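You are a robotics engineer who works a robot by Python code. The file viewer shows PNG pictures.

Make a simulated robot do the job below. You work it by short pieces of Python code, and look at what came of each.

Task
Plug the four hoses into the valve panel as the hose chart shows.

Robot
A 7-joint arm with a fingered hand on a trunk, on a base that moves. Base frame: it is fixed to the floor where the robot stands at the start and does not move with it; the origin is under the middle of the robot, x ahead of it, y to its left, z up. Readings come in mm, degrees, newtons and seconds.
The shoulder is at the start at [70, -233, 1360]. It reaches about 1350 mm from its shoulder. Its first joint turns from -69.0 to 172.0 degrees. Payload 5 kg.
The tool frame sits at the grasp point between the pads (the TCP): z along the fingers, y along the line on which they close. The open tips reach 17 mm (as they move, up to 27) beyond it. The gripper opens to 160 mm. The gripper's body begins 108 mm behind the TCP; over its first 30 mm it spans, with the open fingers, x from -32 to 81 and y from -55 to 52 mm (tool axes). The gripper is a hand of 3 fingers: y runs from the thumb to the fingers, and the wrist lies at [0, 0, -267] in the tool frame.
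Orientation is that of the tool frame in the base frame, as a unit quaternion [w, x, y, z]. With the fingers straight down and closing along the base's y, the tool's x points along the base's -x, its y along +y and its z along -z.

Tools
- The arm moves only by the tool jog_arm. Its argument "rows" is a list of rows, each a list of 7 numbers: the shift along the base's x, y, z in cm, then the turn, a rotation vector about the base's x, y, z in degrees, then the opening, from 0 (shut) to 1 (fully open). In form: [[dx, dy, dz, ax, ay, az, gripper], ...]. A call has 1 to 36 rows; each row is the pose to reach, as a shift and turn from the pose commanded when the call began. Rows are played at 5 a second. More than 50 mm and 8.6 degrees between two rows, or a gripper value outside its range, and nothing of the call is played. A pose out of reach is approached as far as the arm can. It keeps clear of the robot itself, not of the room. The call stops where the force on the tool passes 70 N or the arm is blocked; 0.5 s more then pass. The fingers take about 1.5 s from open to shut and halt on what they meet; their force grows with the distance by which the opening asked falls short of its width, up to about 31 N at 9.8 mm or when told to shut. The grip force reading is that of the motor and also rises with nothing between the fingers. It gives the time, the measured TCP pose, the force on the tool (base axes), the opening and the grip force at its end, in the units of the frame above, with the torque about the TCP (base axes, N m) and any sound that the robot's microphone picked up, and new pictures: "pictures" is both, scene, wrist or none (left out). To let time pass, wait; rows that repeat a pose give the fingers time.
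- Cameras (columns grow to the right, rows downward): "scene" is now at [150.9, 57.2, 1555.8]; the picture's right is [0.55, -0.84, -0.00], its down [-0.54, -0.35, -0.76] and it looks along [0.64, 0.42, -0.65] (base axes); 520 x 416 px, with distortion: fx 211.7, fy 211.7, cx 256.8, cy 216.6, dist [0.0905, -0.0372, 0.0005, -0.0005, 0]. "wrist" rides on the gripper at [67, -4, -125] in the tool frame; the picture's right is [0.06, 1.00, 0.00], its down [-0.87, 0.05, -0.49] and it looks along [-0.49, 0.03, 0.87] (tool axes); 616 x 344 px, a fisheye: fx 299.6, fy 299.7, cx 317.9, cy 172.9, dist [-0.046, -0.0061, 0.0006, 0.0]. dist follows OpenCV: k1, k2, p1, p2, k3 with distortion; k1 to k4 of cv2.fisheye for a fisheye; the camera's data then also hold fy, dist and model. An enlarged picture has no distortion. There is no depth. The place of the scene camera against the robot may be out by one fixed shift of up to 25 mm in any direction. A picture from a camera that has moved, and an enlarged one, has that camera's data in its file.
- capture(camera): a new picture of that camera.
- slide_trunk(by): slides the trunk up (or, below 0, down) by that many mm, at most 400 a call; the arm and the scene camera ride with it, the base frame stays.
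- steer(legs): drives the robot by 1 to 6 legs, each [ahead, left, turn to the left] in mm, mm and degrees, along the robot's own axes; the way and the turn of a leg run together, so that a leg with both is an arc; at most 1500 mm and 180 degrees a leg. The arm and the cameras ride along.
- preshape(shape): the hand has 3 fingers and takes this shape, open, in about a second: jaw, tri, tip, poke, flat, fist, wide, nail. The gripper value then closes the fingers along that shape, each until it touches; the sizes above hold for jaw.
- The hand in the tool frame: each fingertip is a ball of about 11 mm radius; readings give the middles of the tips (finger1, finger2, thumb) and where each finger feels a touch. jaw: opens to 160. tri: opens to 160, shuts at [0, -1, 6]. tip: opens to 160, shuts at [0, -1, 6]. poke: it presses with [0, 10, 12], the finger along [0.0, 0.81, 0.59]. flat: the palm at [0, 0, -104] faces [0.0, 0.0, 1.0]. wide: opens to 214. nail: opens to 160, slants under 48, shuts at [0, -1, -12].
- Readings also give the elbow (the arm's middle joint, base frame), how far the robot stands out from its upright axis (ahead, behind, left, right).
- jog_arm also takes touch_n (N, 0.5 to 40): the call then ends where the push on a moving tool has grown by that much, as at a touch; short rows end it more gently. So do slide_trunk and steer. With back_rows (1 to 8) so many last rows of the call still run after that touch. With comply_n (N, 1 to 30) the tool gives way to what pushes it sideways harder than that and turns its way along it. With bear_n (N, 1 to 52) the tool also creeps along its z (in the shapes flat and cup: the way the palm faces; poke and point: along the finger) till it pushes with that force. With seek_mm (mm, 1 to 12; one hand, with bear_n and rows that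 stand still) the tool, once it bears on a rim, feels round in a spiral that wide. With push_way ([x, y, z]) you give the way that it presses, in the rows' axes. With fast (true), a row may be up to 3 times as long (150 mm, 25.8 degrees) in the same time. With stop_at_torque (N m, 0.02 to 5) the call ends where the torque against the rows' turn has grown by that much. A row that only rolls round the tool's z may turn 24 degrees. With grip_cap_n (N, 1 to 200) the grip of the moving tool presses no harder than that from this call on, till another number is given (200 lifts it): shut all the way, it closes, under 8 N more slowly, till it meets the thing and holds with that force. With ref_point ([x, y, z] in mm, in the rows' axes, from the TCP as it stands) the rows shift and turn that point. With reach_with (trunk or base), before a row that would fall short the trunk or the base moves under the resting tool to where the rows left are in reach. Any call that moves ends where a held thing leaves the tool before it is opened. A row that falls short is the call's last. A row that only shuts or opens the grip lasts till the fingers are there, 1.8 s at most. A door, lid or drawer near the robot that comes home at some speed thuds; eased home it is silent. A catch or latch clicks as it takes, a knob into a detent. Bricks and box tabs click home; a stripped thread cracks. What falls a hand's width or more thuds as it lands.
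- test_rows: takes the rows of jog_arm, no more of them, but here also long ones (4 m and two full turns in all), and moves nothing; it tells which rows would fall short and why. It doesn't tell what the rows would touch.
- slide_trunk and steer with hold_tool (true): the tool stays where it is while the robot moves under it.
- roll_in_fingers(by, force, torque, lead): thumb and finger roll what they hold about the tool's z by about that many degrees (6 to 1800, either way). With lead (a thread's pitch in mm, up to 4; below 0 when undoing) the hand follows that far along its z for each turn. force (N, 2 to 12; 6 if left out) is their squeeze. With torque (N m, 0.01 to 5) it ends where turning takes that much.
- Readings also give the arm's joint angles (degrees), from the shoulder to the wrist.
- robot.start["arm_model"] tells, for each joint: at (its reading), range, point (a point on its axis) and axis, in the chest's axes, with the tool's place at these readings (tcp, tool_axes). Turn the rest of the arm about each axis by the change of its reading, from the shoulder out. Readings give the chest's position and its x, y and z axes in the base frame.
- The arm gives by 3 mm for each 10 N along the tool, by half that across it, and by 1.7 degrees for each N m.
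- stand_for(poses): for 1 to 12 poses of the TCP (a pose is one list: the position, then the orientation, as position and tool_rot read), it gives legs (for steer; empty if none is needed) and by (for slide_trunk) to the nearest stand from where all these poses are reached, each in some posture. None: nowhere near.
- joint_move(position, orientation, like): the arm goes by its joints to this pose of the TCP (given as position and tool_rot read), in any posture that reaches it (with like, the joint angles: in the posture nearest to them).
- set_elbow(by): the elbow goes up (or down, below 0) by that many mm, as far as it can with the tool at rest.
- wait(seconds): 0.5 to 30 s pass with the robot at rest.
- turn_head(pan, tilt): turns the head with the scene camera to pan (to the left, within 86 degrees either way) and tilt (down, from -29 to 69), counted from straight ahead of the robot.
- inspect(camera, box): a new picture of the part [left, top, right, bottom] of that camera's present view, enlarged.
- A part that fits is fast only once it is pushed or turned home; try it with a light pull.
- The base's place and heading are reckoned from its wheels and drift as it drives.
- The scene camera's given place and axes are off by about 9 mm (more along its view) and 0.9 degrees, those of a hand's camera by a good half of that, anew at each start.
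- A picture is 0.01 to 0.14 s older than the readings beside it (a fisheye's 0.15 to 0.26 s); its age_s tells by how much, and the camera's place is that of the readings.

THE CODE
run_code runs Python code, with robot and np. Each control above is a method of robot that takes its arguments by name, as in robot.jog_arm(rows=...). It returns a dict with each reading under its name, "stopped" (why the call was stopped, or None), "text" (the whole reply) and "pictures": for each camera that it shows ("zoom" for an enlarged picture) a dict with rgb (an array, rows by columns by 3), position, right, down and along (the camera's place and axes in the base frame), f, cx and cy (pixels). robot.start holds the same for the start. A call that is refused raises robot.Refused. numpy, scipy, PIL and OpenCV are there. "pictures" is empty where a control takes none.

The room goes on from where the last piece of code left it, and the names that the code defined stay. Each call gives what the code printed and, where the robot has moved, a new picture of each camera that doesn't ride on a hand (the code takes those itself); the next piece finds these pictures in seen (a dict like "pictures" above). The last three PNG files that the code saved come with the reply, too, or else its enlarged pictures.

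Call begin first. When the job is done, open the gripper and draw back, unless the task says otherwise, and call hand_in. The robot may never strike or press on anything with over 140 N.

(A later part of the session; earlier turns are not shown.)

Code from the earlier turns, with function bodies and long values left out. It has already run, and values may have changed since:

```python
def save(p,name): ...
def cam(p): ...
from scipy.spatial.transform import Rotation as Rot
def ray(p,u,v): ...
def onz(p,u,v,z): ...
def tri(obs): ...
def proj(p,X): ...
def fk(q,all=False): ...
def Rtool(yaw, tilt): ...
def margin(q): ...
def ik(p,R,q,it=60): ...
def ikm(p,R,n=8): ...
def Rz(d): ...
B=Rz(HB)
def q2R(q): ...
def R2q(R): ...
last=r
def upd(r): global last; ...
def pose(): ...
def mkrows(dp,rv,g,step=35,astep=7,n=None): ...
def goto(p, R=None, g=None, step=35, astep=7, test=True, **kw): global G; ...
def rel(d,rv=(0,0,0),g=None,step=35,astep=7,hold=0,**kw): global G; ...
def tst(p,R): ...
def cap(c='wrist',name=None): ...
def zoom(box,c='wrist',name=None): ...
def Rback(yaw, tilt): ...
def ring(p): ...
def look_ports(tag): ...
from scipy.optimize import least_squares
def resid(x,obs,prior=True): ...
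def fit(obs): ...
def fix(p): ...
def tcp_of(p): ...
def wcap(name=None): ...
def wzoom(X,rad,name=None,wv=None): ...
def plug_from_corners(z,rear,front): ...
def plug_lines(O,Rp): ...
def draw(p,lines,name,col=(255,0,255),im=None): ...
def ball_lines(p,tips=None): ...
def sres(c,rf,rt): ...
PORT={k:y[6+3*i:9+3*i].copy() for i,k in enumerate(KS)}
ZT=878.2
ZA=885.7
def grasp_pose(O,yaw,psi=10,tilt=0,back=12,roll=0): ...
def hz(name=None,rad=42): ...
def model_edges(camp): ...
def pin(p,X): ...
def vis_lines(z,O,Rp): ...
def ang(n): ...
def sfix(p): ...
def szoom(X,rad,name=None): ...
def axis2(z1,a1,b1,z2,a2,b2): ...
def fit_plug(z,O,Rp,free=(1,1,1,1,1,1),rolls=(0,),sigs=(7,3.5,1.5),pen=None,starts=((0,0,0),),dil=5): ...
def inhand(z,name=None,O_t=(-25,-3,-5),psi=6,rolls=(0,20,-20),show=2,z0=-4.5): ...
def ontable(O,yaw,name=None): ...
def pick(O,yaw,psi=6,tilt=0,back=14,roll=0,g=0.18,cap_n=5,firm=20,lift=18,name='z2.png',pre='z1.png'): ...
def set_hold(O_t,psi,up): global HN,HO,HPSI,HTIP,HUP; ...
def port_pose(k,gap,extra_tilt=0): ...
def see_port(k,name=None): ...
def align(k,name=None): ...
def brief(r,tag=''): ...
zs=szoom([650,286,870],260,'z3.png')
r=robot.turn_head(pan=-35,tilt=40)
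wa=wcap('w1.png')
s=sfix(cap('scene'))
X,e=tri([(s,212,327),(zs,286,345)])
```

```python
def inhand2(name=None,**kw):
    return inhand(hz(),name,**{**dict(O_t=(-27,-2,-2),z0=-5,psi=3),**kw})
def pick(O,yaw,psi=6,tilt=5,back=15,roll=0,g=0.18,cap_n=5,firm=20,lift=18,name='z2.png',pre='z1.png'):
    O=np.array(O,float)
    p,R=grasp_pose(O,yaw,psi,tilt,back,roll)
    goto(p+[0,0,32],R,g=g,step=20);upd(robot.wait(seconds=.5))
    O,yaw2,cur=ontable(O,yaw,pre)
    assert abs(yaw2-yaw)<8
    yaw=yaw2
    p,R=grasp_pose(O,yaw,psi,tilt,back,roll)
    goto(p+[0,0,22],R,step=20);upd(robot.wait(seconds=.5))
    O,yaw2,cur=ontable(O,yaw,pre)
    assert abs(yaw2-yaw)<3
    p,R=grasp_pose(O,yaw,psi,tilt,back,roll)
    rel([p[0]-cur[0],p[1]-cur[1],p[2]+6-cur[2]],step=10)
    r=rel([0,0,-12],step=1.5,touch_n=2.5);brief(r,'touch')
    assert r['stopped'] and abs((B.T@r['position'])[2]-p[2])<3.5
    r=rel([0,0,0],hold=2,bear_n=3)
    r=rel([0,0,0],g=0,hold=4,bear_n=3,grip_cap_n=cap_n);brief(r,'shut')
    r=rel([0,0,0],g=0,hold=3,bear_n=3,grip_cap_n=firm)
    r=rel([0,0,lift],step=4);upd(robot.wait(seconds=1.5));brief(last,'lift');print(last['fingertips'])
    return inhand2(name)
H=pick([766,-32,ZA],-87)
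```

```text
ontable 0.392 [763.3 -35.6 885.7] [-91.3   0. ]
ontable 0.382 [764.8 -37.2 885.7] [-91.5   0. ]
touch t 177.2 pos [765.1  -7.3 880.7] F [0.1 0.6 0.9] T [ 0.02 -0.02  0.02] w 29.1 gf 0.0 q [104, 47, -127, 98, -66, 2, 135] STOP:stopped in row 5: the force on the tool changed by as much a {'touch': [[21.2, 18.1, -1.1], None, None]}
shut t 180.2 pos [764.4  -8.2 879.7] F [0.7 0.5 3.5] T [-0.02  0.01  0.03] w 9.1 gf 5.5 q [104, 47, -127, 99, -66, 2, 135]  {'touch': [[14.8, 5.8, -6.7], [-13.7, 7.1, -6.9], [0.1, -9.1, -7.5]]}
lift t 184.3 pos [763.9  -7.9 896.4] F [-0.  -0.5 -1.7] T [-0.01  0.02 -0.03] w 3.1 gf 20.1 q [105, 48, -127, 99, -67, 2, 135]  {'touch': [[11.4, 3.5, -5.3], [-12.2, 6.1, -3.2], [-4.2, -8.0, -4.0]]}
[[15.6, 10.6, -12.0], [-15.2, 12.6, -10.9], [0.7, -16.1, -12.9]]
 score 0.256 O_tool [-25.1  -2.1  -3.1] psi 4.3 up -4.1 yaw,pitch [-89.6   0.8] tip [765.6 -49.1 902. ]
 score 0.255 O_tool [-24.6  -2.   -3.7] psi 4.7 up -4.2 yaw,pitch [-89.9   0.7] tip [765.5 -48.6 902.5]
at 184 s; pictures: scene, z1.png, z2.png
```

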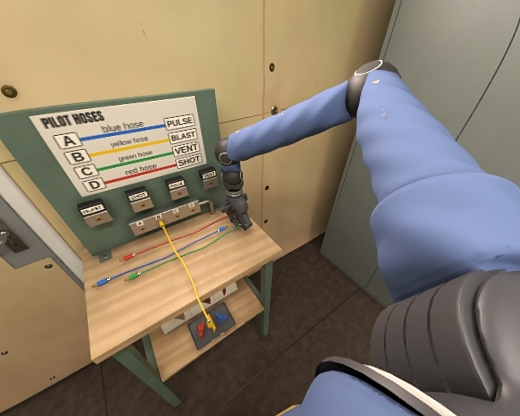

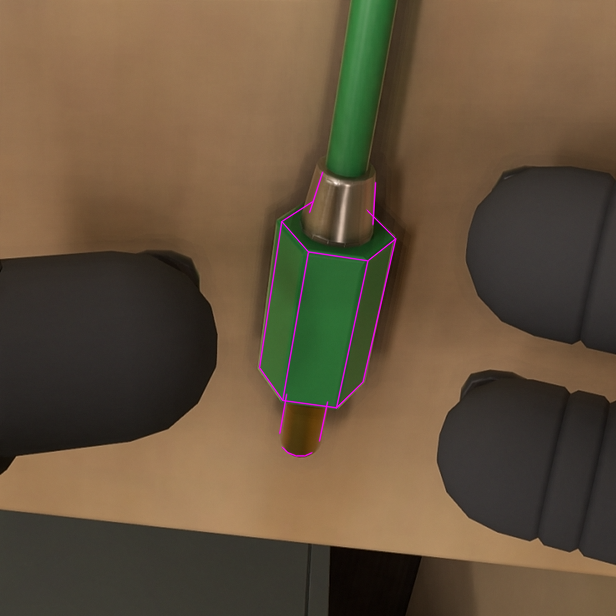

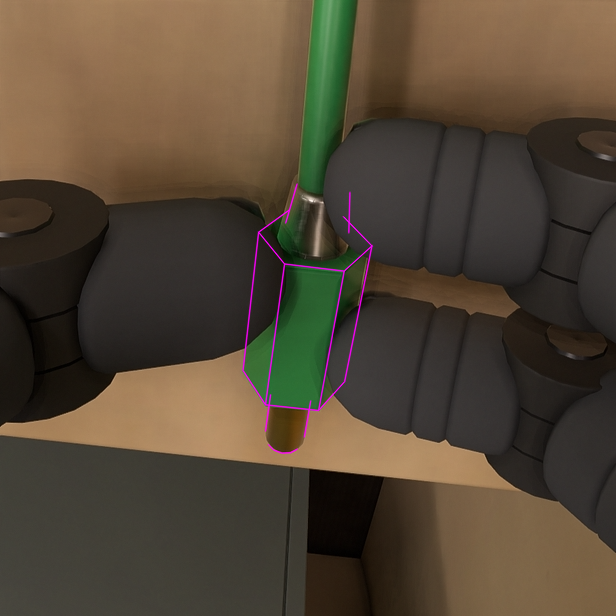

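```python
def putdown(g=0.18):
    r=rel([0,0,-30],step=1.5,touch_n=2);brief(r,'down')
    rel([0,0,0],hold=2,bear_n=2,grip_cap_n=5)
    r=rel([0,0,0],g=g,hold=3)
    r=rel([0,0,26],step=10);upd(robot.wait(seconds=.5))
def pick(O,yaw,psi=6,tilt=5.5,back=16,roll=0,g=0.18,cap_n=5,firm=20,lift=18,name='z2.png',pre='z1.png'):
    O=np.array(O,float)
    p,R=grasp_pose(O,yaw,psi,tilt,back,roll)
    goto(p+[0,0,30],R,g=g,step=20);upd(robot.wait(seconds=.5))
    O,yaw2,cur=ontable(O,yaw,pre)
    assert abs(yaw2-yaw)<8
    yaw=yaw2
    p,R=grasp_pose(O,yaw,psi,tilt,back,roll)
    goto(p+[0,0,20],R,step=20);upd(robot.wait(seconds=.5))
    O,yaw2,cur=ontable(O,yaw,pre)
    assert abs(yaw2-yaw)<3
    p,R=grasp_pose(O,yaw,psi,tilt,back,roll)
    rel([p[0]-cur[0],p[1]-cur[1],p[2]+6-cur[2]],step=10)
    for it in range(3):
        r=rel([0,0,-12],step=1.5,touch_n=2.5);brief(r,'touch')
        assert r['stopped'] and abs((B.T@r['position'])[2]-p[2])<4
        upd(robot.wait(seconds=.5))
        wv=wcap();z=wzoom(O-12*Rz(yaw)[:,0],42,None,wv);P,Rt=tcp_of(z)
        O0=np.array([O[0],O[1],P[2]+5.5])
        s_,O2,Rp=fit_plug(z,O0,Rz(yaw),free=(1,1,0,0,0,1),sigs=(8,4,2),starts=[(a,0,0) for a in(-3,0,3)],dil=3)[0]
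        draw(z,vis_lines(z,O2,Rp),pre)
        p2,_=grasp_pose(O2,ang(Rp[:,0])[0],psi,tilt,back,roll);e=p2-P
        print('  O_tool',(Rt.T@(O2-P)).round(1),'err',e[:2].round(1),'%.3f'%s_)
        if abs(e@Rz(yaw)[:,0])<0.7 and abs(e@Rz(yaw)[:,1])<1.5 or it==2: break
        assert np.linalg.norm(e[:2])<6
        rel([0,0,3]);rel([e[0],e[1],0])
    r=rel([0,0,0],hold=2,bear_n=3)
    r=rel([0,0,0],g=0,hold=4,bear_n=3,grip_cap_n=cap_n);brief(r,'shut')
    r=rel([0,0,0],g=0,hold=3,bear_n=3,grip_cap_n=firm)
    r=rel([0,0,lift],step=4);upd(robot.wait(seconds=1.5));brief(last,'lift');print(last['fingertips'])
    return inhand2(name)
putdown()
H=pick([765,-34,ZA],-90)
```

```text
down t 186.9 pos [765.2  -8.7 882.9] F [-0.5  0.1 -1.5] T [-0.01 -0.01 -0.04] w 3.1 gf 20.3 q [104, 47, -127, 99, -66, 2, 135] STOP:stopped in row 11: the force on the tool changed by as much  {'touch': [[11.0, 3.7, -5.1], [-12.2, 5.8, -3.2], [-3.7, -8.2, -4.1]]}
ontable 0.389 [764.8 -36.4 885.7] [-91.   0.]
ontable 0.390 [764.8 -36.1 885.7] [-90.9   0. ]
touch t 196.4 pos [764.8  -7.4 880.7] F [-0.6  0.1  1.1] T [ 0.06 -0.01 -0.02] w 28.6 gf 0.1 q [104, 47, -127, 98, -67, 2, 135] STOP:stopped in row 7: the force on the tool changed by as much a {'touch': [[21.4, 18.0, -1.9], None, None]}
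  O_tool [-28.5  -3.2  -2.8] err [-0.  -0.4] 0.384
shut t 200.3 pos [764.4  -7.  880.5] F [0.9 0.3 3.3] T [ 0.06 -0.04  0.  ] w 7.1 gf 4.8 q [104, 47, -126, 99, -67, 2, 135]  {'touch': [[15.3, 3.8, -4.4], [-14.8, 7.1, -7.3], [-1.5, -10.1, -7.9]]}
lift t 204.3 pos [765.   -7.  896.3] F [-0.2  0.8  0.5] T [ 0.    0.   -0.03] w 3.3 gf 14.0 q [105, 47, -126, 99, -68, 2, 135]  {'touch': [[8.9, 3.0, -7.0], [-18.2, 6.4, -2.9], [-2.1, -8.4, -6.3]]}
[[15.6, 8.2, -10.1], [-14.7, 14.2, -10.4], [-0.8, -15.9, -12.0]]
 score 0.237 O_tool [-27.5  -0.7  -3.8] psi -0.3 up -1.7 yaw,pitch [-84.8   4. ] tip [768.6 -51.1 905.1]
 score 0.237 O_tool [-28.1  -0.8  -3.1] psi -1.0 up -2.3 yaw,pitch [-84.1   3.3] tip [768.8 -51.7 904.3]
at 204 s; pictures: scene, z1.png, z2.png
```

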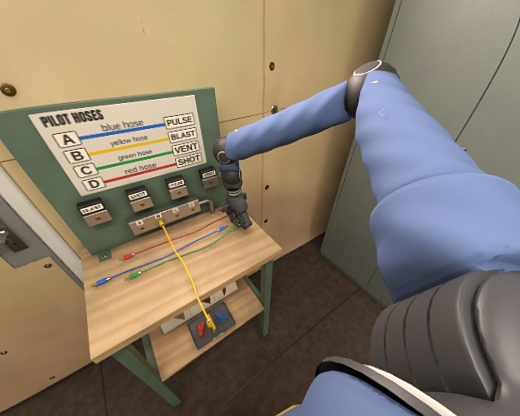

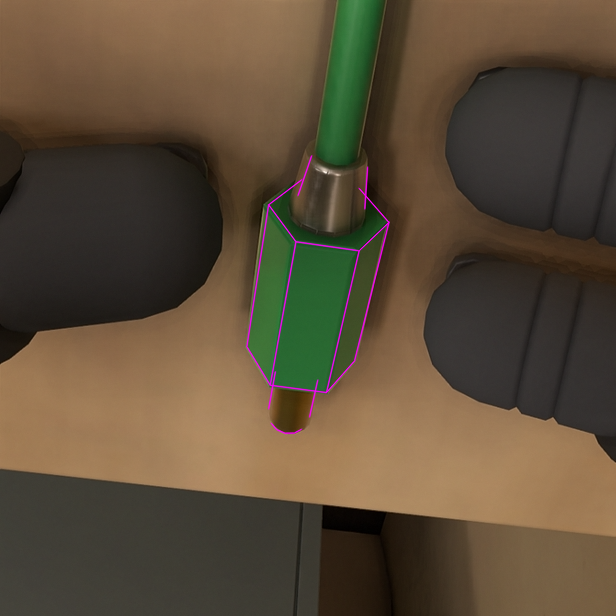

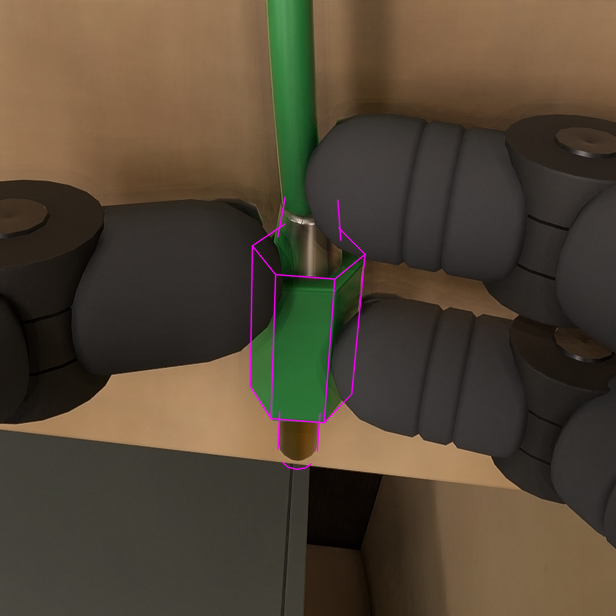

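```python
ZH=None
def hz(name=None,rad=42):
    global ZH
    wv=wcap();P,Rt=tcp_of(wv);ZH=wzoom(P+Rt@[-5,0,-9],rad,name,wv);return ZH
def hand_pts(z,ferr,rear,front,tip,z0=-4.5,sig=1.0,name=None,roll=0):
    # pixels: top of the ferrule's end, middle of the top face's rear and front edges, far outline of the nose
    P,Rt=tcp_of(z)
    def mk(v):
        Rp=Rt@np.diag([-1,1,-1])@Rz(-v[3])@Rot.from_euler('y',-v[4],degrees=True).as_matrix()@Rot.from_euler('x',roll,degrees=True).as_matrix()
        return P+Rt@v[:3],Rp
    def res(v):
        O,Rp=mk(v);M=np.array([[-38,0,3.8],[-28,0,7.5],[0,0,7.5],[15.6,0,3.0]]);out=[]
        for m,u in zip(M,[ferr,rear,front,tip]):
            if u is not None: out+=list((pin(z,O+Rp@m)-u)/2)
        n=Rt.T@Rp[:,0]
        return np.r_[out,(v[2]+(-3-v[0])/n[0]*n[2]-z0)/sig]
    s=least_squares(res,[-27,-2,-2,2,-5]);v=s.x;print('O',v[:3].round(1),'psi,up',v[3:].round(1),'res',s.fun.round(1))
    if name: draw(z,vis_lines(z,*mk(v)),name)
    return v
z=hz()
v=hand_pts(z,(302,217),(306,291),(298,421),(297,460),name='z2.png')
v_=hand_pts(z,(312,216),(314,286),(296,412),(290,450))
```

```text
O [-28.6  -0.8  -1.8] psi,up [-1.3 -6.7] res [ 1.4  0.9 -1.8 -0.9  0.2 -0.3  0.3  0.3 -0.3]
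O [-27.7  -1.2  -0.6] psi,up [ 1.7 -8.7] res [ 1.8  0.  -2.3 -0.1  0.   0.2  0.6 -0.1  0.1]
at 204 s; pictures: z2.png
```

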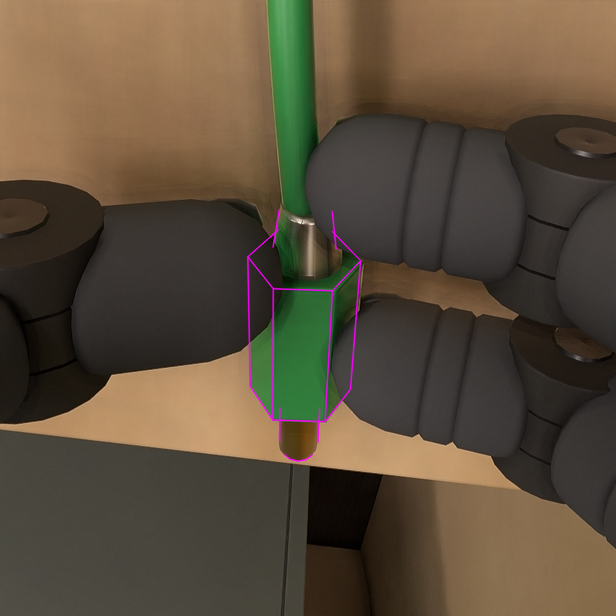

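```python
set_hold(v[:3],v[3],v[4])
robot.turn_head(pan=-22,tilt=42)
brief(rel([-10,-110,60],step=15))
brief(rel([-10,-70,130],step=20))
s=cap('scene');z=hz('z2.png')
```

```text
t 207.7 pos [ 754.5 -117.6  956.4] F [-0.2  0.   0.3] T [ 0.03 -0.01 -0.01] w 2.8 gf 13.8 q [112, 56, -128, 97, -73, 5, 124]  {'touch': [[8.8, 2.6, -6.9], [-17.7, 5.4, -4.0], [-2.4, -7.5, -7.3]]}
 t 209.8 pos [ 745.2 -186.9 1087.2] F [ 1.2  0.4 -0.9] T [-0.02  0.    0.02] w 2.3 gf 14.4 q [124, 59, -130, 95, -82, 11, 115]  {'touch': [[8.9, 2.4, -7.0], [-18.2, 6.2, -5.5], [-3.2, -8.0, -6.0]]}
at 210 s; pictures: scene, z2.png
```

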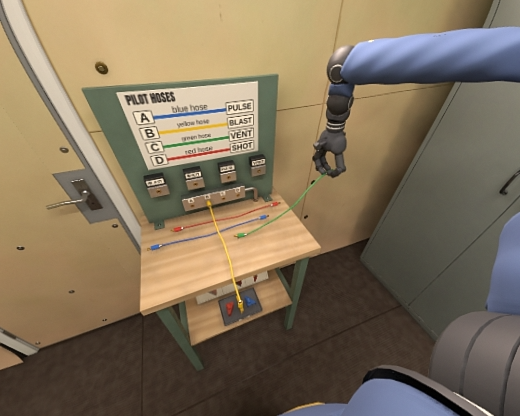

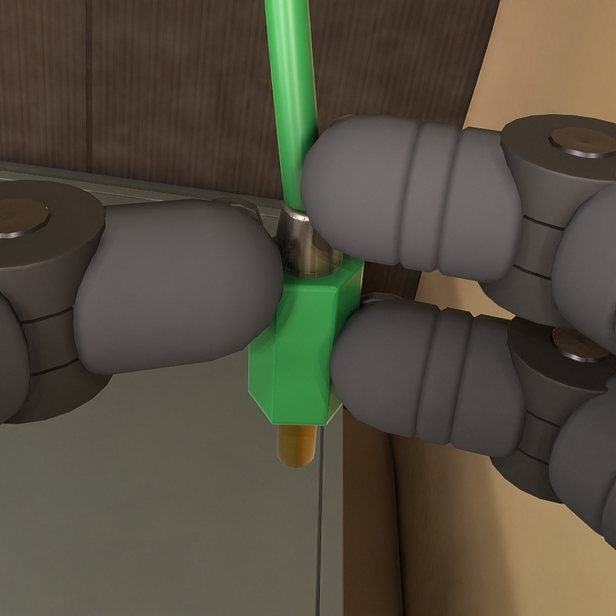

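```python
brief(goto([755,-180,1070],Rback(-55,6),step=15,astep=3))
s=cap('scene','a.png')
brief(goto([780,0,1040],Rback(-22,6),step=18,astep=3))
p,R=port_pose('C',60)
brief(goto(p+[0,-10,35],R,step=18,astep=3))
p,R=port_pose('C',32)
brief(goto(p,R,step=10,astep=5));upd(robot.wait(seconds=1))
robot.turn_head(pan=-10,tilt=45)
wa=wcap('w1.png');z=hz('z1.png')
```

```text
t 212.2 pos [ 754.  -180.7 1070.4] F [-0.2  0.8  0.2] T [-0.01 -0.02 -0.03] w 2.3 gf 14.1 q [125, 60, -132, 97, -77, 9, 88]  {'touch': [[9.1, 3.2, -6.7], [-18.0, 5.9, -4.9], [-3.5, -8.5, -5.9]]}
 t 215.4 pos [7.787e+02 8.000e-01 1.039e+03] F [ 0.1  0.8 -0.1] T [ 0.01 -0.01 -0.01] w 2.3 gf 14.0 q [120, 49, -129, 104, -69, 8, 73]  {'touch': [[9.8, 2.0, -7.0], [-17.9, 5.8, -5.1], [-2.9, -8.4, -5.9]]}
 t 218.4 pos [819.4 206.7 979.8] F [ 0.3  0.2 -0.4] T [-0.    0.03  0.02] w 2.3 gf 14.3 q [111, 32, -125, 101, -61, 7, 69]  {'touch': [[9.9, 2.1, -6.0], [-17.2, 5.9, -4.9], [-3.1, -8.6, -7.0]]}
 t 220.0 pos [846.8 218.6 947.1] F [-0.4 -0.5  0.9] T [ 0.02 -0.05  0.01] w 2.1 gf 13.6 q [108, 29, -126, 96, -59, 6, 67]  {'touch': [[9.6, 1.7, -5.9], [-16.2, 6.2, -5.4], [-2.9, -7.9, -6.2]]}
at 223 s; pictures: scene, a.png, w1.png, z1.png
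```

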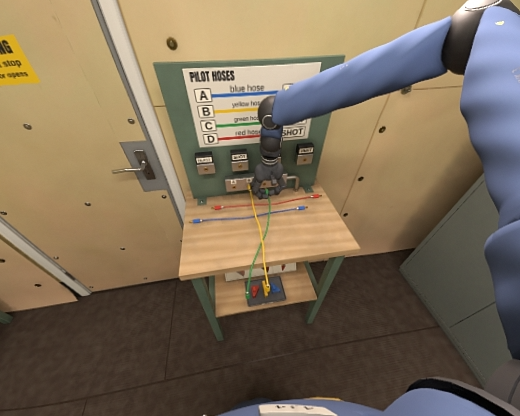

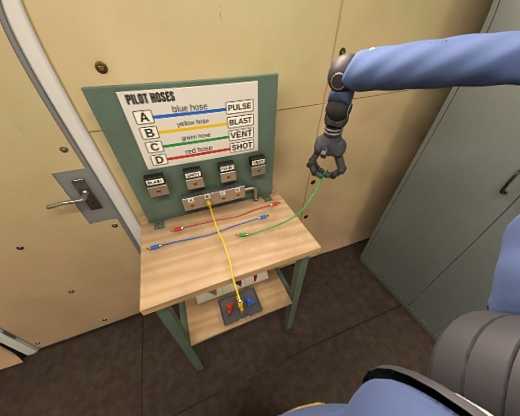

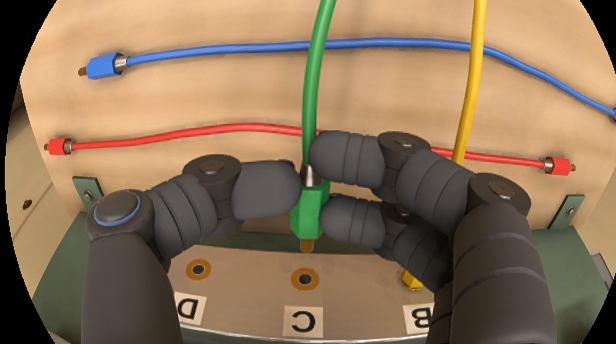

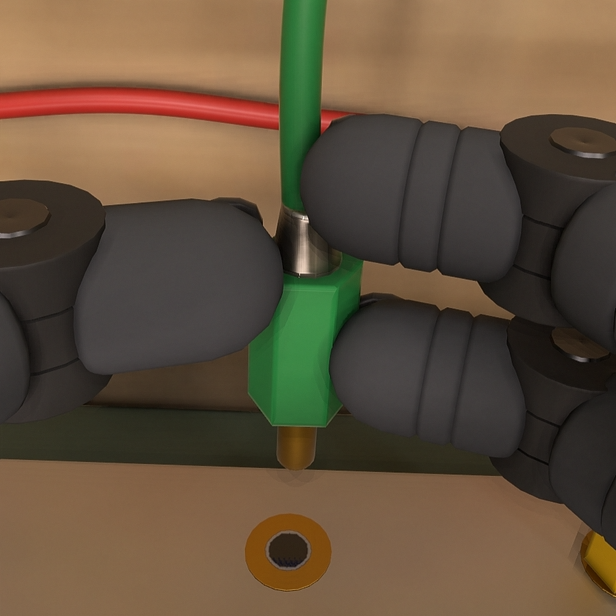

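```python
brief(goto([810,110,985],Rback(12,6),step=15,astep=3));upd(robot.wait(seconds=1))
s=cap('scene','a.png')
p,R=port_pose('C',32)
brief(goto(p,R,step=15,astep=3));upd(robot.wait(seconds=1))
z=hz('z1.png')
```

```text
t 225.9 pos [809.8 109.4 985.2] F [-1.  -0.1  0.3] T [ 0.01 -0.   -0.02] w 2.1 gf 13.6 q [112, 42, -126, 102, -62, 7, 46]  {'touch': [[9.1, 1.6, -4.1], [-16.5, 6.1, -5.0], [-3.2, -8.3, -5.8]]}
 t 229.6 pos [845.7 218.  944.9] F [-0.7 -0.4  0. ] T [-0.03  0.01  0.  ] w 2.1 gf 14.0 q [106, 31, -122, 96, -63, 4, 66]  {'touch': [[8.9, 0.7, -2.9], [-16.2, 6.0, -5.4], [-3.2, -7.9, -5.9]]}
at 231 s; pictures: scene, a.png, z1.png
```

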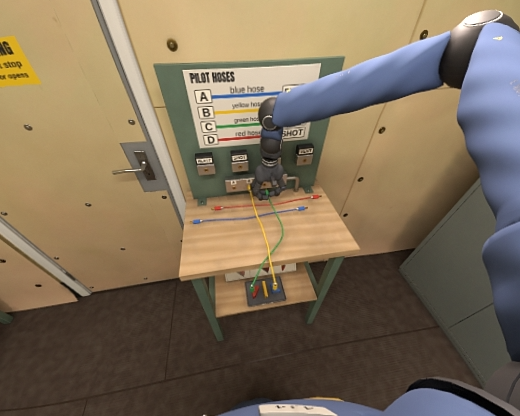

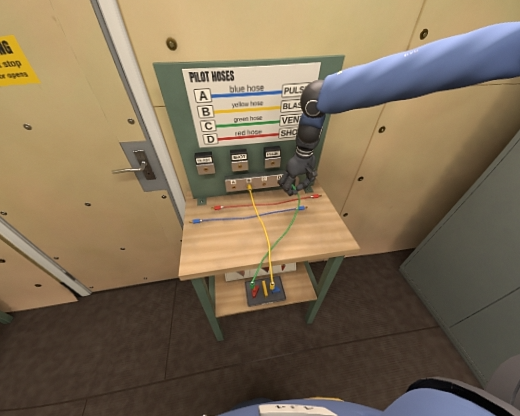

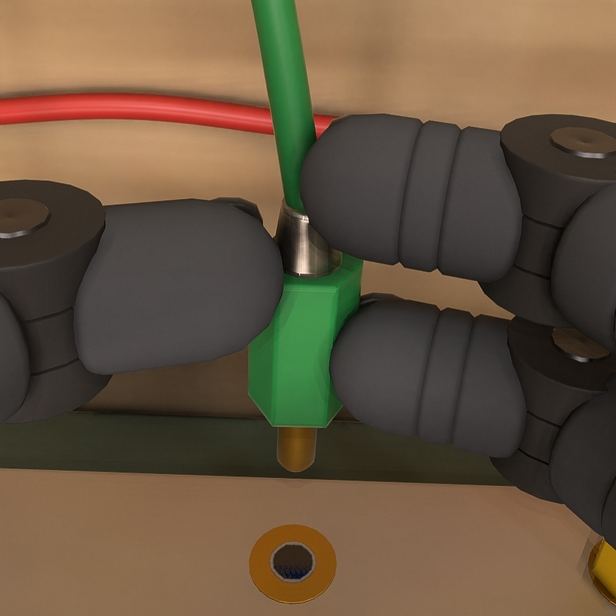

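```python
v=hand_pts(z,(301,215),(305,289),(298,426),(296,471),name='z1.png');set_hold(v[:3],v[3],v[4])
def approach(k,extra=0,dz=0):
    p,R=port_pose(k,30,extra);goto(p,R,step=8,astep=3);upd(robot.wait(seconds=.5))
    d=align(k);assert abs(d[1])<6 and abs(d[2])<6
    rel(d-[19,0,-dz],step=6);upd(robot.wait(seconds=.5))
    d=align(k);print(d.round(1));assert abs(d[1])<4 and abs(d[2])<4
    rel([d[0]-5,d[1]*.6,(d[2]+dz)*.6],step=3,touch_n=3)
    upd(robot.wait(seconds=.5));brief(last,'near');hz('z2.png')
    r=rel([13,0,0],step=1.5,touch_n=3);brief(r,'enter')
    upd(robot.wait(seconds=.5));brief(last);z=hz('z3.png');P,Rt=tcp_of(z)
    print('depth',((P+Rt@HTIP)[0]-PORT[k][0]).round(1),((B.T@pose()[0]+Rt@HTIP)[0]-PORT[k][0]).round(1))
approach('C',extra=1)
```

```text
O [-29.1  -0.9  -3.1] psi,up [-1.4 -3.5] res [ 1.4  0.6 -1.7 -0.7 -0.1  0.   0.5  0.  -0.2]
port seen [922.3 215.  951.8] tip [893.3 215.7 948.6] axis [-0.5  1. ]
port seen [922.3 215.7 952. ] tip [903.2 215.1 952.4] axis [-0.4  1. ]
[19.1  0.6 -0.4]
near t 236.6 pos [873.2 217.4 946.3] F [-0.8  0.1  0.7] T [-0.   -0.01  0.04] w 2.1 gf 13.7 q [105, 28, -122, 90, -63, 9, 63]  {'touch': [[8.9, 1.0, -2.7], [-17.8, 6.0, -5.4], [-3.0, -8.2, -6.3]]}
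enter t 239.7 pos [883.  217.4 945.8] F [-0.   0.7 -1.4] T [ 0.02  0.05 -0.03] w 1.2 gf 20.3 q [105, 28, -122, 88, -63, 10, 62] STOP:stopped in row 9: the force on the tool changed by as much a {'touch': [[9.5, 1.0, -3.9], [-18.8, 5.8, -3.3], [-3.2, -7.8, -4.0]]}
 t 240.3 pos [883.  217.4 946. ] F [ 0.2 -0.2 -0.5] T [-0.02  0.03  0.  ] w 0.4 gf 14.1 q [105, 28, -122, 88, -63, 10, 62]  {'touch': [[9.6, 1.1, -1.8], [-18.7, 6.2, -2.8], [-2.4, -8.3, -4.9]]}
depth 5.5 5.4
at 240 s; pictures: scene, z1.png, z2.png, z3.png
```

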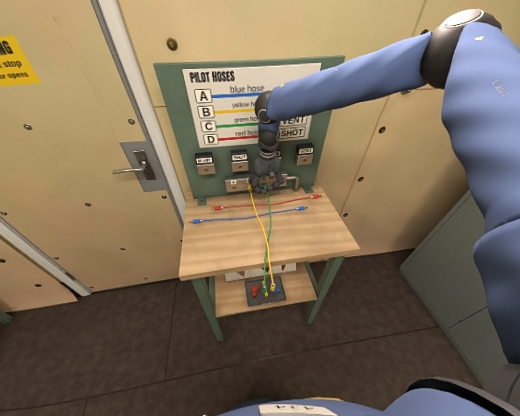

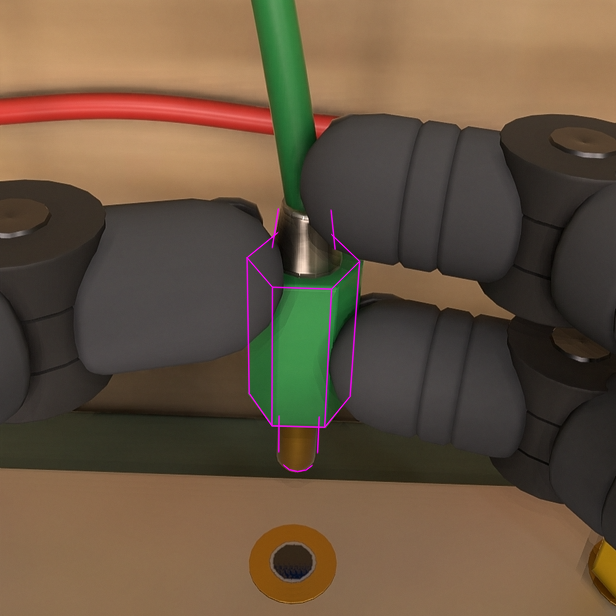

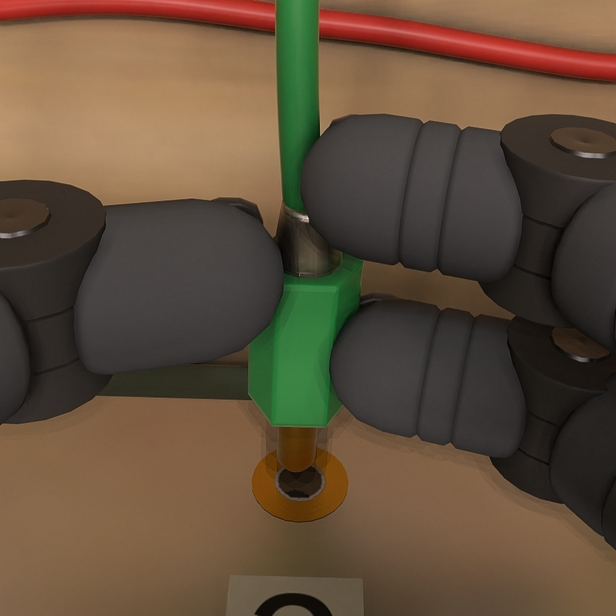

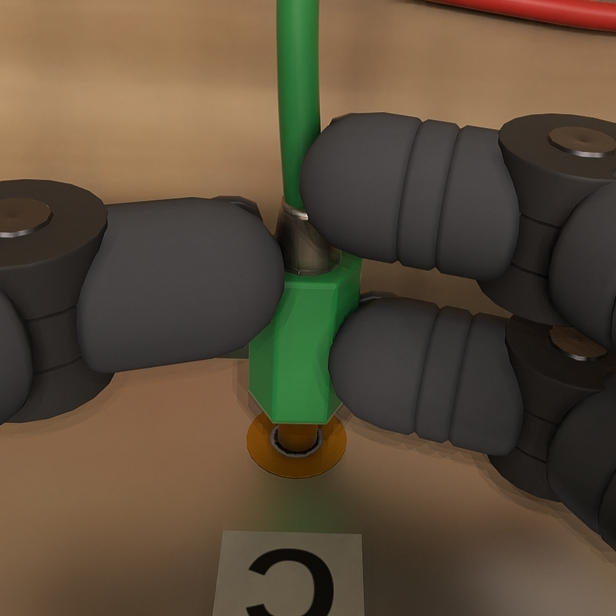

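```python
def push(k,n=20,fmax=21):
    for i in range(n):
        r=rel([1.0,0,0],hold=2);F=B.T@np.array(r['force']);P,Rt=pose()
        dep=(B.T@(P+Rt@HTIP))[0]-PORT[k][0]
        print(i,'depth %.1f'%dep,F.round(1),r['grip_width'],r['grasp_force'],r.get('heard',''),r['stopped'] or '')
        if r.get('heard') or F[0]<-fmax or r['stopped'] or dep>19.5 or np.abs(F[1:]).max()>7: break
    brief(last);return r
r=push('C');z=hz('z3.png')
```

```text
0 depth 5.3 [ 0.3  3.1 -1.4] 0.4 15.1  
1 depth 5.5 [-3.8  1.6 -0.9] 0.2 19.7  
2 depth 7.3 [-3.8  1.3 -1.4] 0.2 20.8  
3 depth 7.6 [-3.1  0.7 -0.9] 0.2 19.6  
4 depth 9.3 [-2.9  1.4 -1. ] 0.2 19.8  
5 depth 10.7 [-5.5  1.1 -1. ] 0.2 19.5  
6 depth 11.2 [-8.   1.9 -1.5] 0.2 20.0  
7 depth 10.1 [-9.   1.8 -0.9] 0.2 19.9  
8 depth 10.9 [-11.2   1.9  -0.1] 0.2 19.8  
9 depth 11.2 [-12.    2.1  -0.9] 0.2 19.9  
10 depth 11.7 [-14.    2.5  -0.1] 0.2 19.6  
11 depth 12.0 [-15.7   1.    1.4] 0.2 20.3  
12 depth 14.4 [-11.3   2.   -1. ] 0.1 19.8  
13 depth 15.1 [-11.2   0.5   0. ] 0.2 19.8 snap 
 t 251.2 pos [892.7 217.1 945.9] F [-11.2   0.5   0. ] T [ 0.01 -0.03  0.  ] w 0.2 gf 19.8 q [104, 27, -122, 86, -64, 11, 60]  {'touch': [[8.9, 1.0, -4.5], [-19.0, 5.3, -3.0], [-1.4, -8.2, -4.7]], 'heard': 'snap'}
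at 251 s; pictures: scene, z3.png
```

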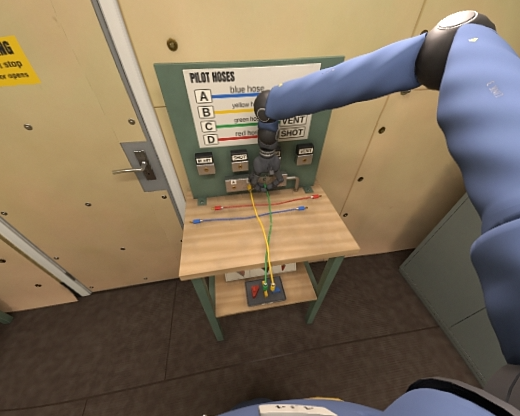

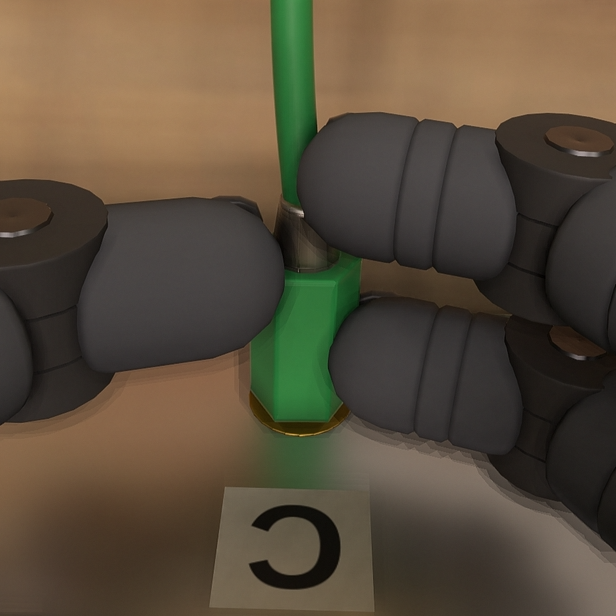

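```python
def pull_test(lim=4.0):
    a0=(B.T@pose()[0])[0]
    for i in range(12):
        r=rel([-1.0,0,0],hold=2);F=B.T@np.array(r['force'])
        print('pull',(B.T@pose()[0])[0].round(1),F.round(1),r.get('heard',''),r['stopped'] or '')
        if F[0]>lim or a0-(B.T@pose()[0])[0]>3.5 or r['stopped']: break
    ok=F[0]>lim
    rel([max(F[0],0)/3.5,0,0]);return ok
def release(k,back=(-70,0,70)):
    r=rel([0,0,0],g=0.18,hold=3);brief(r)
    r=rel([-12,0,22],step=8,touch_n=5);brief(r);assert not r['stopped']
    r=rel(back,step=25);upd(robot.wait(seconds=.5))
    wa=wcap('w1.png');return wzoom(PORT[k]-[18,0,0],45,'z1.png',wa)
r=rel([1.2,0,0],hold=2);brief(r)
if pull_test(): release('C');zs=szoom([650,286,870],260,'z3.png')
```

```text
t 251.9 pos [894.6 215.6 947.4] F [-13.2   2.5   0.9] T [ 0.01 -0.    0.01] w 0.2 gf 20.0 q [104, 27, -122, 86, -64, 11, 60]  {'touch': [[8.5, 0.9, -3.9], [-19.3, 6.0, -2.5], [-2.0, -8.6, -4.9]]}
pull 894.5 [-8.9  2.4 -0.5]  
pull 894.5 [-5.4  2.1  0.1]  
pull 894.4 [-2.   0.7 -0.9]  
pull 894.4 [-1.1  0.1 -0.3]  
pull 894.3 [ 2.2  1.2 -1. ]  
pull 894.2 [ 5.7  1.3 -1.2]  
 t 258.4 pos [895.  216.3 948.2] F [ 0.7 -0.1 -0.3] T [ 0.02 -0.03 -0.02] w 27.4 gf 0.0 q [105, 27, -122, 86, -64, 10, 60]  {}
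 t 259.8 pos [883.6 216.5 969.9] F [ 0.2 -0.9 -0.5] T [ 0.03 -0.01 -0.02] w 27.4 gf 0.0 q [106, 28, -121, 89, -65, 10, 62]  {}
at 262 s; pictures: scene, w1.png, z1.png, z3.png
```

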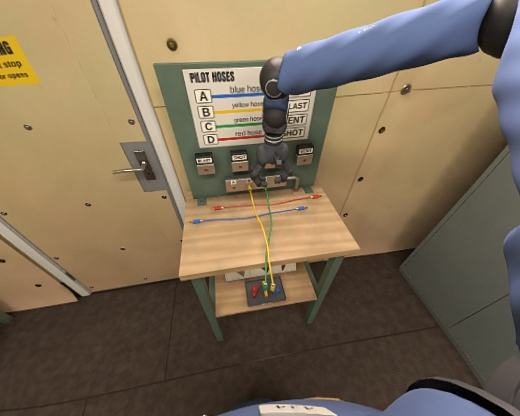

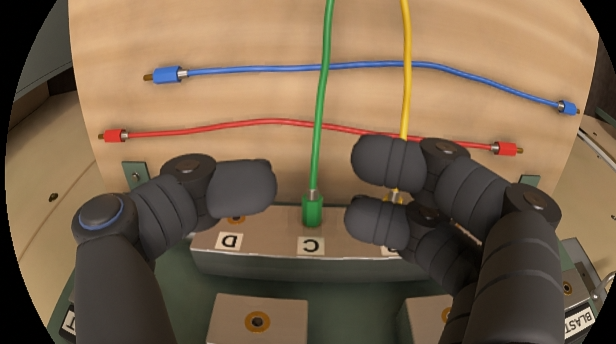

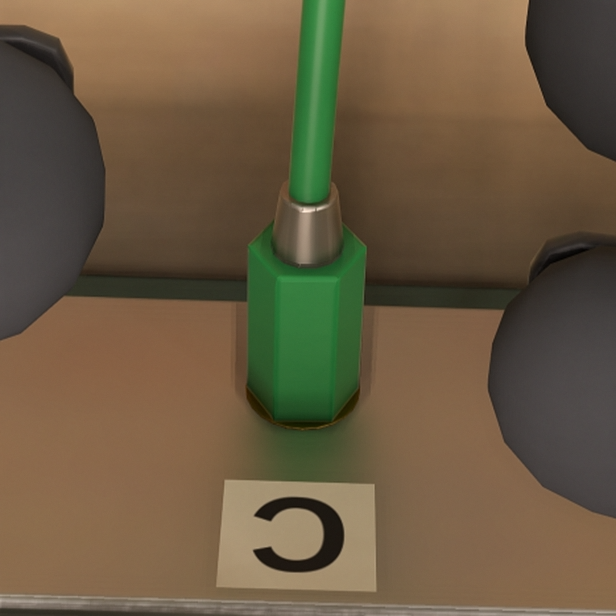

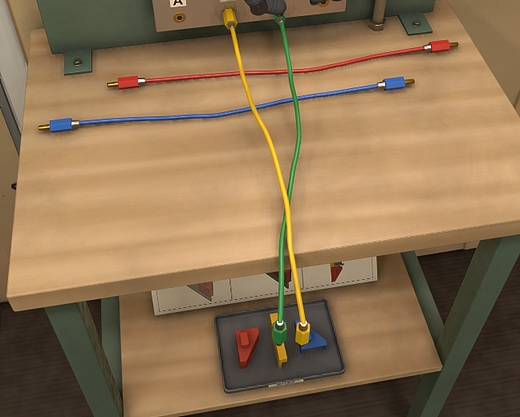

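```python
brief(goto([770,500,1010],Rback(85,0)));upd(robot.wait(seconds=.5))
wa=wcap('w1.png');robot.turn_head(pan=10,tilt=45)
```

```text
t 264.6 pos [ 769.   501.5 1009.4] F [0.  0.5 0.4] T [-0.04  0.02 -0.04] w 27.4 gf 0.0 q [112, 6, -121, 93, -60, 20, 2]  {}
at 266 s; pictures: scene, w1.png
```

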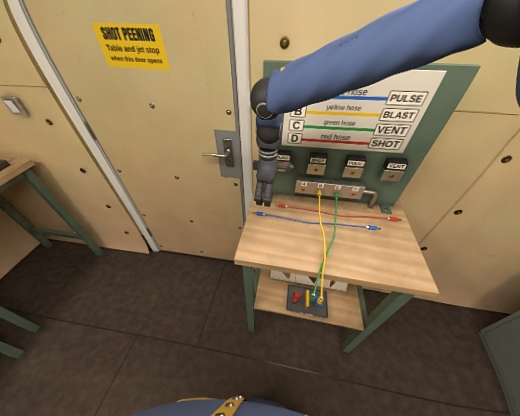

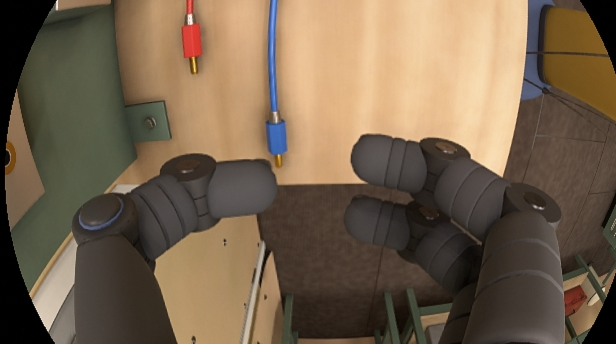

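```python
a_=onz(wa,277,150,ZA);b_=onz(wa,275,112,ZA);yw=ang((a_-b_)/np.linalg.norm(a_-b_))[0];print(a_,yw)
print('red',onz(wa,192,54,ZA).round(),'plate',onz(wa,120,80,ZT).round(),onz(wa,136,160,ZT).round(),'foot',onz(wa,170,140,ZT).round(),onz(wa,165,101,ZT).round(),'edge',onz(wa,310,184,ZT).round())
H=pick(a_,yw,back=15.3,tilt=5.5)
```

```text
[804.15909754 543.8664816  885.7       ] 88.3
red [872. 451. 886.] plate [963. 462. 878.] [966. 552. 878.] foot [914. 532. 878.] [911. 491. 878.] edge [776. 584. 878.]
ontable 0.404 [802.9 546.3 885.7] [90.2  0. ]
ontable 0.401 [803.3 546.4 885.7] [90.1  0. ]
touch t 272.4 pos [805.5 519.4 880.6] F [ 0.4 -0.6  1.2] T [-0.02  0.04  0.03] w 28.4 gf 0.1 q [103, 4, -126, 85, -50, 17, -13] STOP:stopped in row 6: the force on the tool changed by as much a {'touch': [[21.2, 18.4, -1.3], None, None]}
  O_tool [-27.5  -2.   -2.9] err [-1.5 -0. ] 0.405
shut t 275.6 pos [805.5 519.1 880.1] F [-0.2 -0.2  2.9] T [-0.05 -0.01  0.01] w 7.9 gf 4.8 q [103, 4, -126, 85, -50, 17, -13]  {'touch': [[16.4, 5.4, -5.1], [-14.6, 6.0, -6.9], [-0.1, -9.9, -7.9]]}
lift t 279.6 pos [805.8 519.6 897.5] F [-0.5 -1.  -0.1] T [0.01 0.01 0.  ] w 3.0 gf 19.9 q [104, 5, -126, 86, -51, 17, -13]  {'touch': [[11.2, 3.8, -8.1], [-15.1, 5.8, -3.1], [-1.8, -8.1, -5.0]]}
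[[15.3, 9.9, -10.8], [-14.8, 12.9, -11.0], [-0.1, -16.2, -12.6]]
 score 0.245 O_tool [-26.2  -2.7  -1.8] psi 3.8 up -8.2 yaw,pitch [92.4 -2.7] tip [803.9 560.9 901.1]
 score 0.245 O_tool [-26.2  -2.7  -1.9] psi 3.8 up -8.3 yaw,pitch [92.4 -2.7] tip [803.9 560.9 901.1]
at 280 s; pictures: scene, z1.png, z2.png
```

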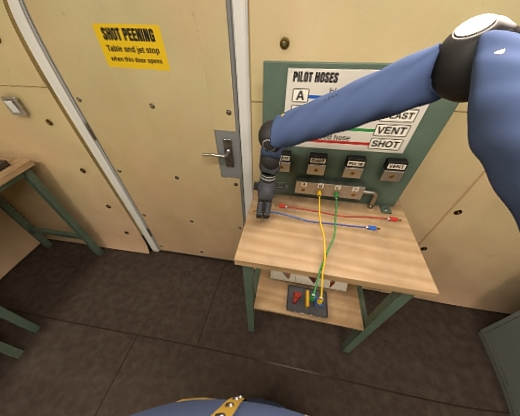

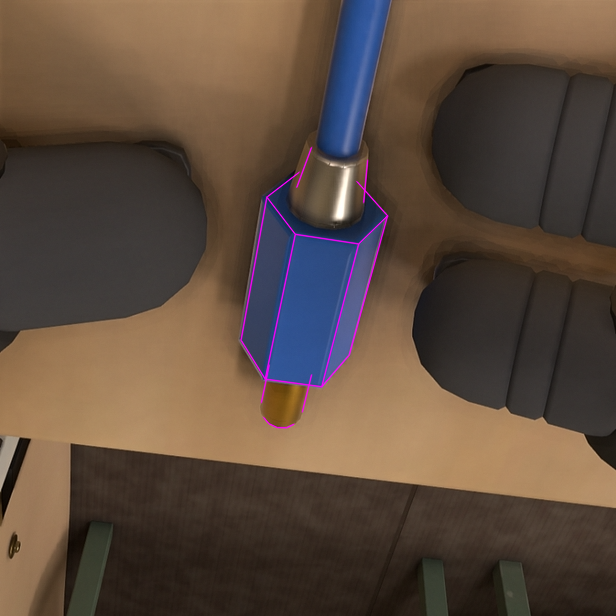

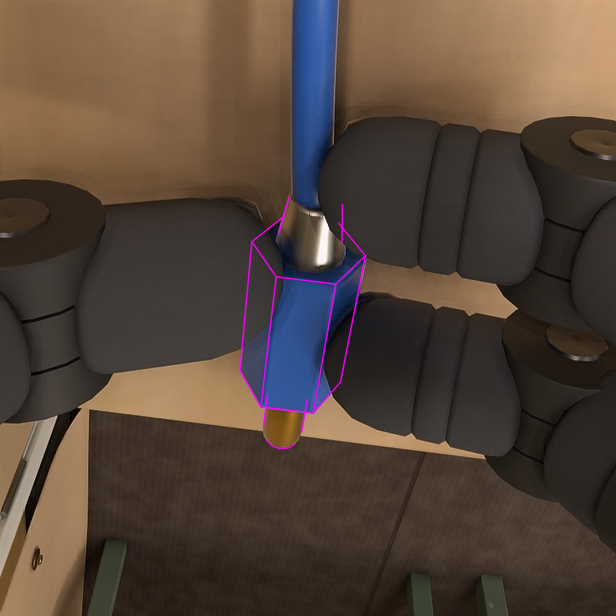

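```python
set_hold([-26.6,-2.6,-1.2],3.8,-8.2)
for p_,R_ in [([790,680,950],Rback(95,10)),([770,760,1090],Rback(95,25)),([740,720,1270],Rback(90,40))]:
    print(tst(p_,R_)['text'].split('fingertips')[0])
brief(goto([790,680,950],Rback(95,10),step=15,astep=3))
brief(goto([770,760,1090],Rback(95,25),step=18,astep=3))
z=hz('z2.png')
```

```text
every row is in reach

every row is in reach

every row is in reach

 t 282.5 pos [789.3 680.4 951. ] F [ 0.1  0.2 -0.5] T [ 0.01 -0.02 -0.02] w 3.0 gf 19.9 q [104, -5, -119, 78, -52, 21, -7]  {'touch': [[11.1, 3.7, -7.4], [-14.0, 6.2, -2.9], [-3.0, -7.6, -5.1]]}
 t 285.4 pos [ 769.8  758.7 1087.9] F [-0.3  0.6 -0.2] T [ 0.01 -0.    0.01] w 3.1 gf 19.8 q [107, -1, -108, 81, -48, 23, -3]  {'touch': [[11.2, 3.2, -7.7], [-12.9, 5.5, -4.2], [-2.5, -7.6, -4.9]]}
at 285 s; pictures: scene, z2.png
```

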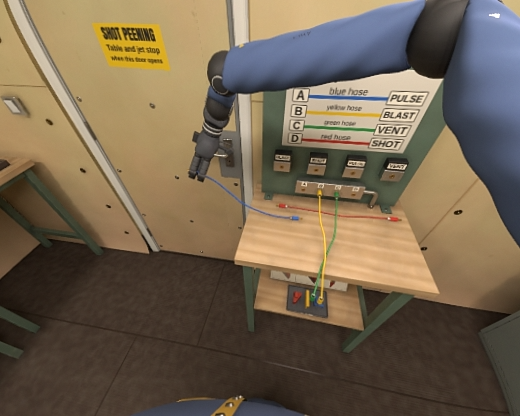

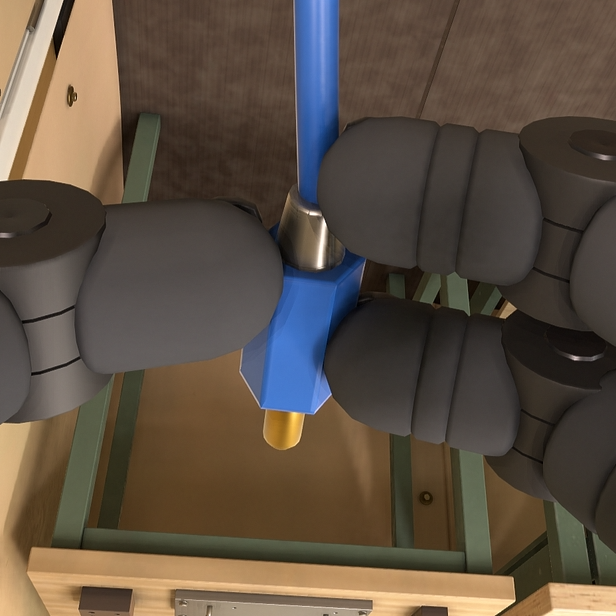

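```python
brief(goto([740,690,1310],Rback(85,40),step=18,astep=3));upd(robot.wait(seconds=1))
s=cap('scene','a.png')
print(tst([720,420,1310],Rback(5,40))['text'].split('fingertips')[0])
brief(goto([720,560,1310],Rback(45,40),step=18,astep=3));upd(robot.wait(seconds=1))
z=hz('z2.png')
```

```text
t 288.8 pos [ 740.5  690.5 1310.5] F [-0.4 -0.8  0.5] T [0.04 0.06 0.  ] w 2.6 gf 20.2 q [113, 16, -94, 98, -46, 19, 12]  {'touch': [[10.6, 4.6, -7.6], [-13.5, 6.9, -3.3], [-2.9, -7.7, -5.3]]}
every row is in reach

 t 293.1 pos [ 719.9  559.9 1310.7] F [0.6 0.1 0.4] T [0.03 0.   0.01] w 2.5 gf 20.1 q [120, 24, -95, 118, -59, -5, 54]  {'touch': [[11.0, 4.0, -7.1], [-12.5, 6.4, -4.7], [-3.3, -7.9, -4.9]]}
at 294 s; pictures: scene, a.png, z2.png
```

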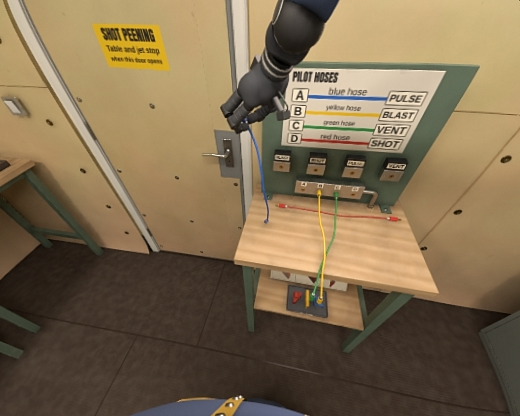

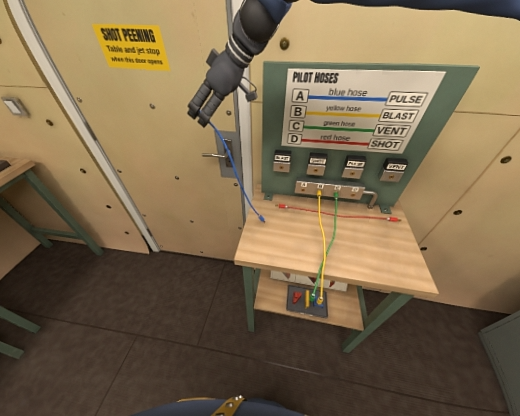

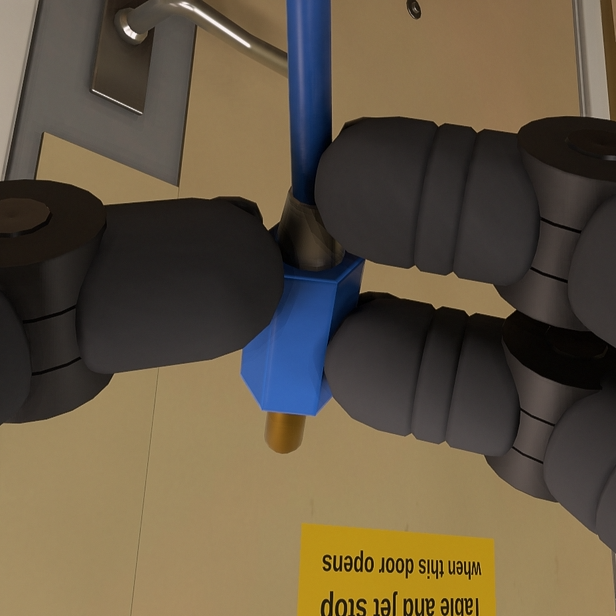

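```python
print(tst([700,520,1385],Rback(30,40))['text'].split('fingertips')[0])
brief(goto([700,520,1385],Rback(30,40),step=18,astep=3));upd(robot.wait(seconds=1))
s=cap('scene','a.png')
print(tst([600,430,1370],Rback(4,35))['text'].split('fingertips')[0])
brief(goto([600,430,1370],Rback(4,35),step=15,astep=3));upd(robot.wait(seconds=2))
wa=wcap('w1.png')
```

```text
every row is in reach

 t 296.3 pos [ 700.2  521.1 1384.4] F [-0.3 -0.7 -0.9] T [0.04 0.01 0.02] w 2.5 gf 20.1 q [128, 24, -93, 120, -68, -2, 72]  {'touch': [[10.2, 4.0, -6.1], [-12.0, 5.0, -3.7], [-3.3, -8.2, -5.5]]}
every row is in reach

 t 300.4 pos [ 600.2  430.4 1369.4] F [ 0.2 -0.8 -0.7] T [-0.01 -0.04 -0.02] w 2.5 gf 19.6 q [146, 20, -103, 131, -71, 10, 107]  {'touch': [[10.3, 3.7, -5.5], [-11.5, 6.8, -4.0], [-2.2, -8.4, -4.9]]}
at 303 s; pictures: scene, a.png, w1.png
```

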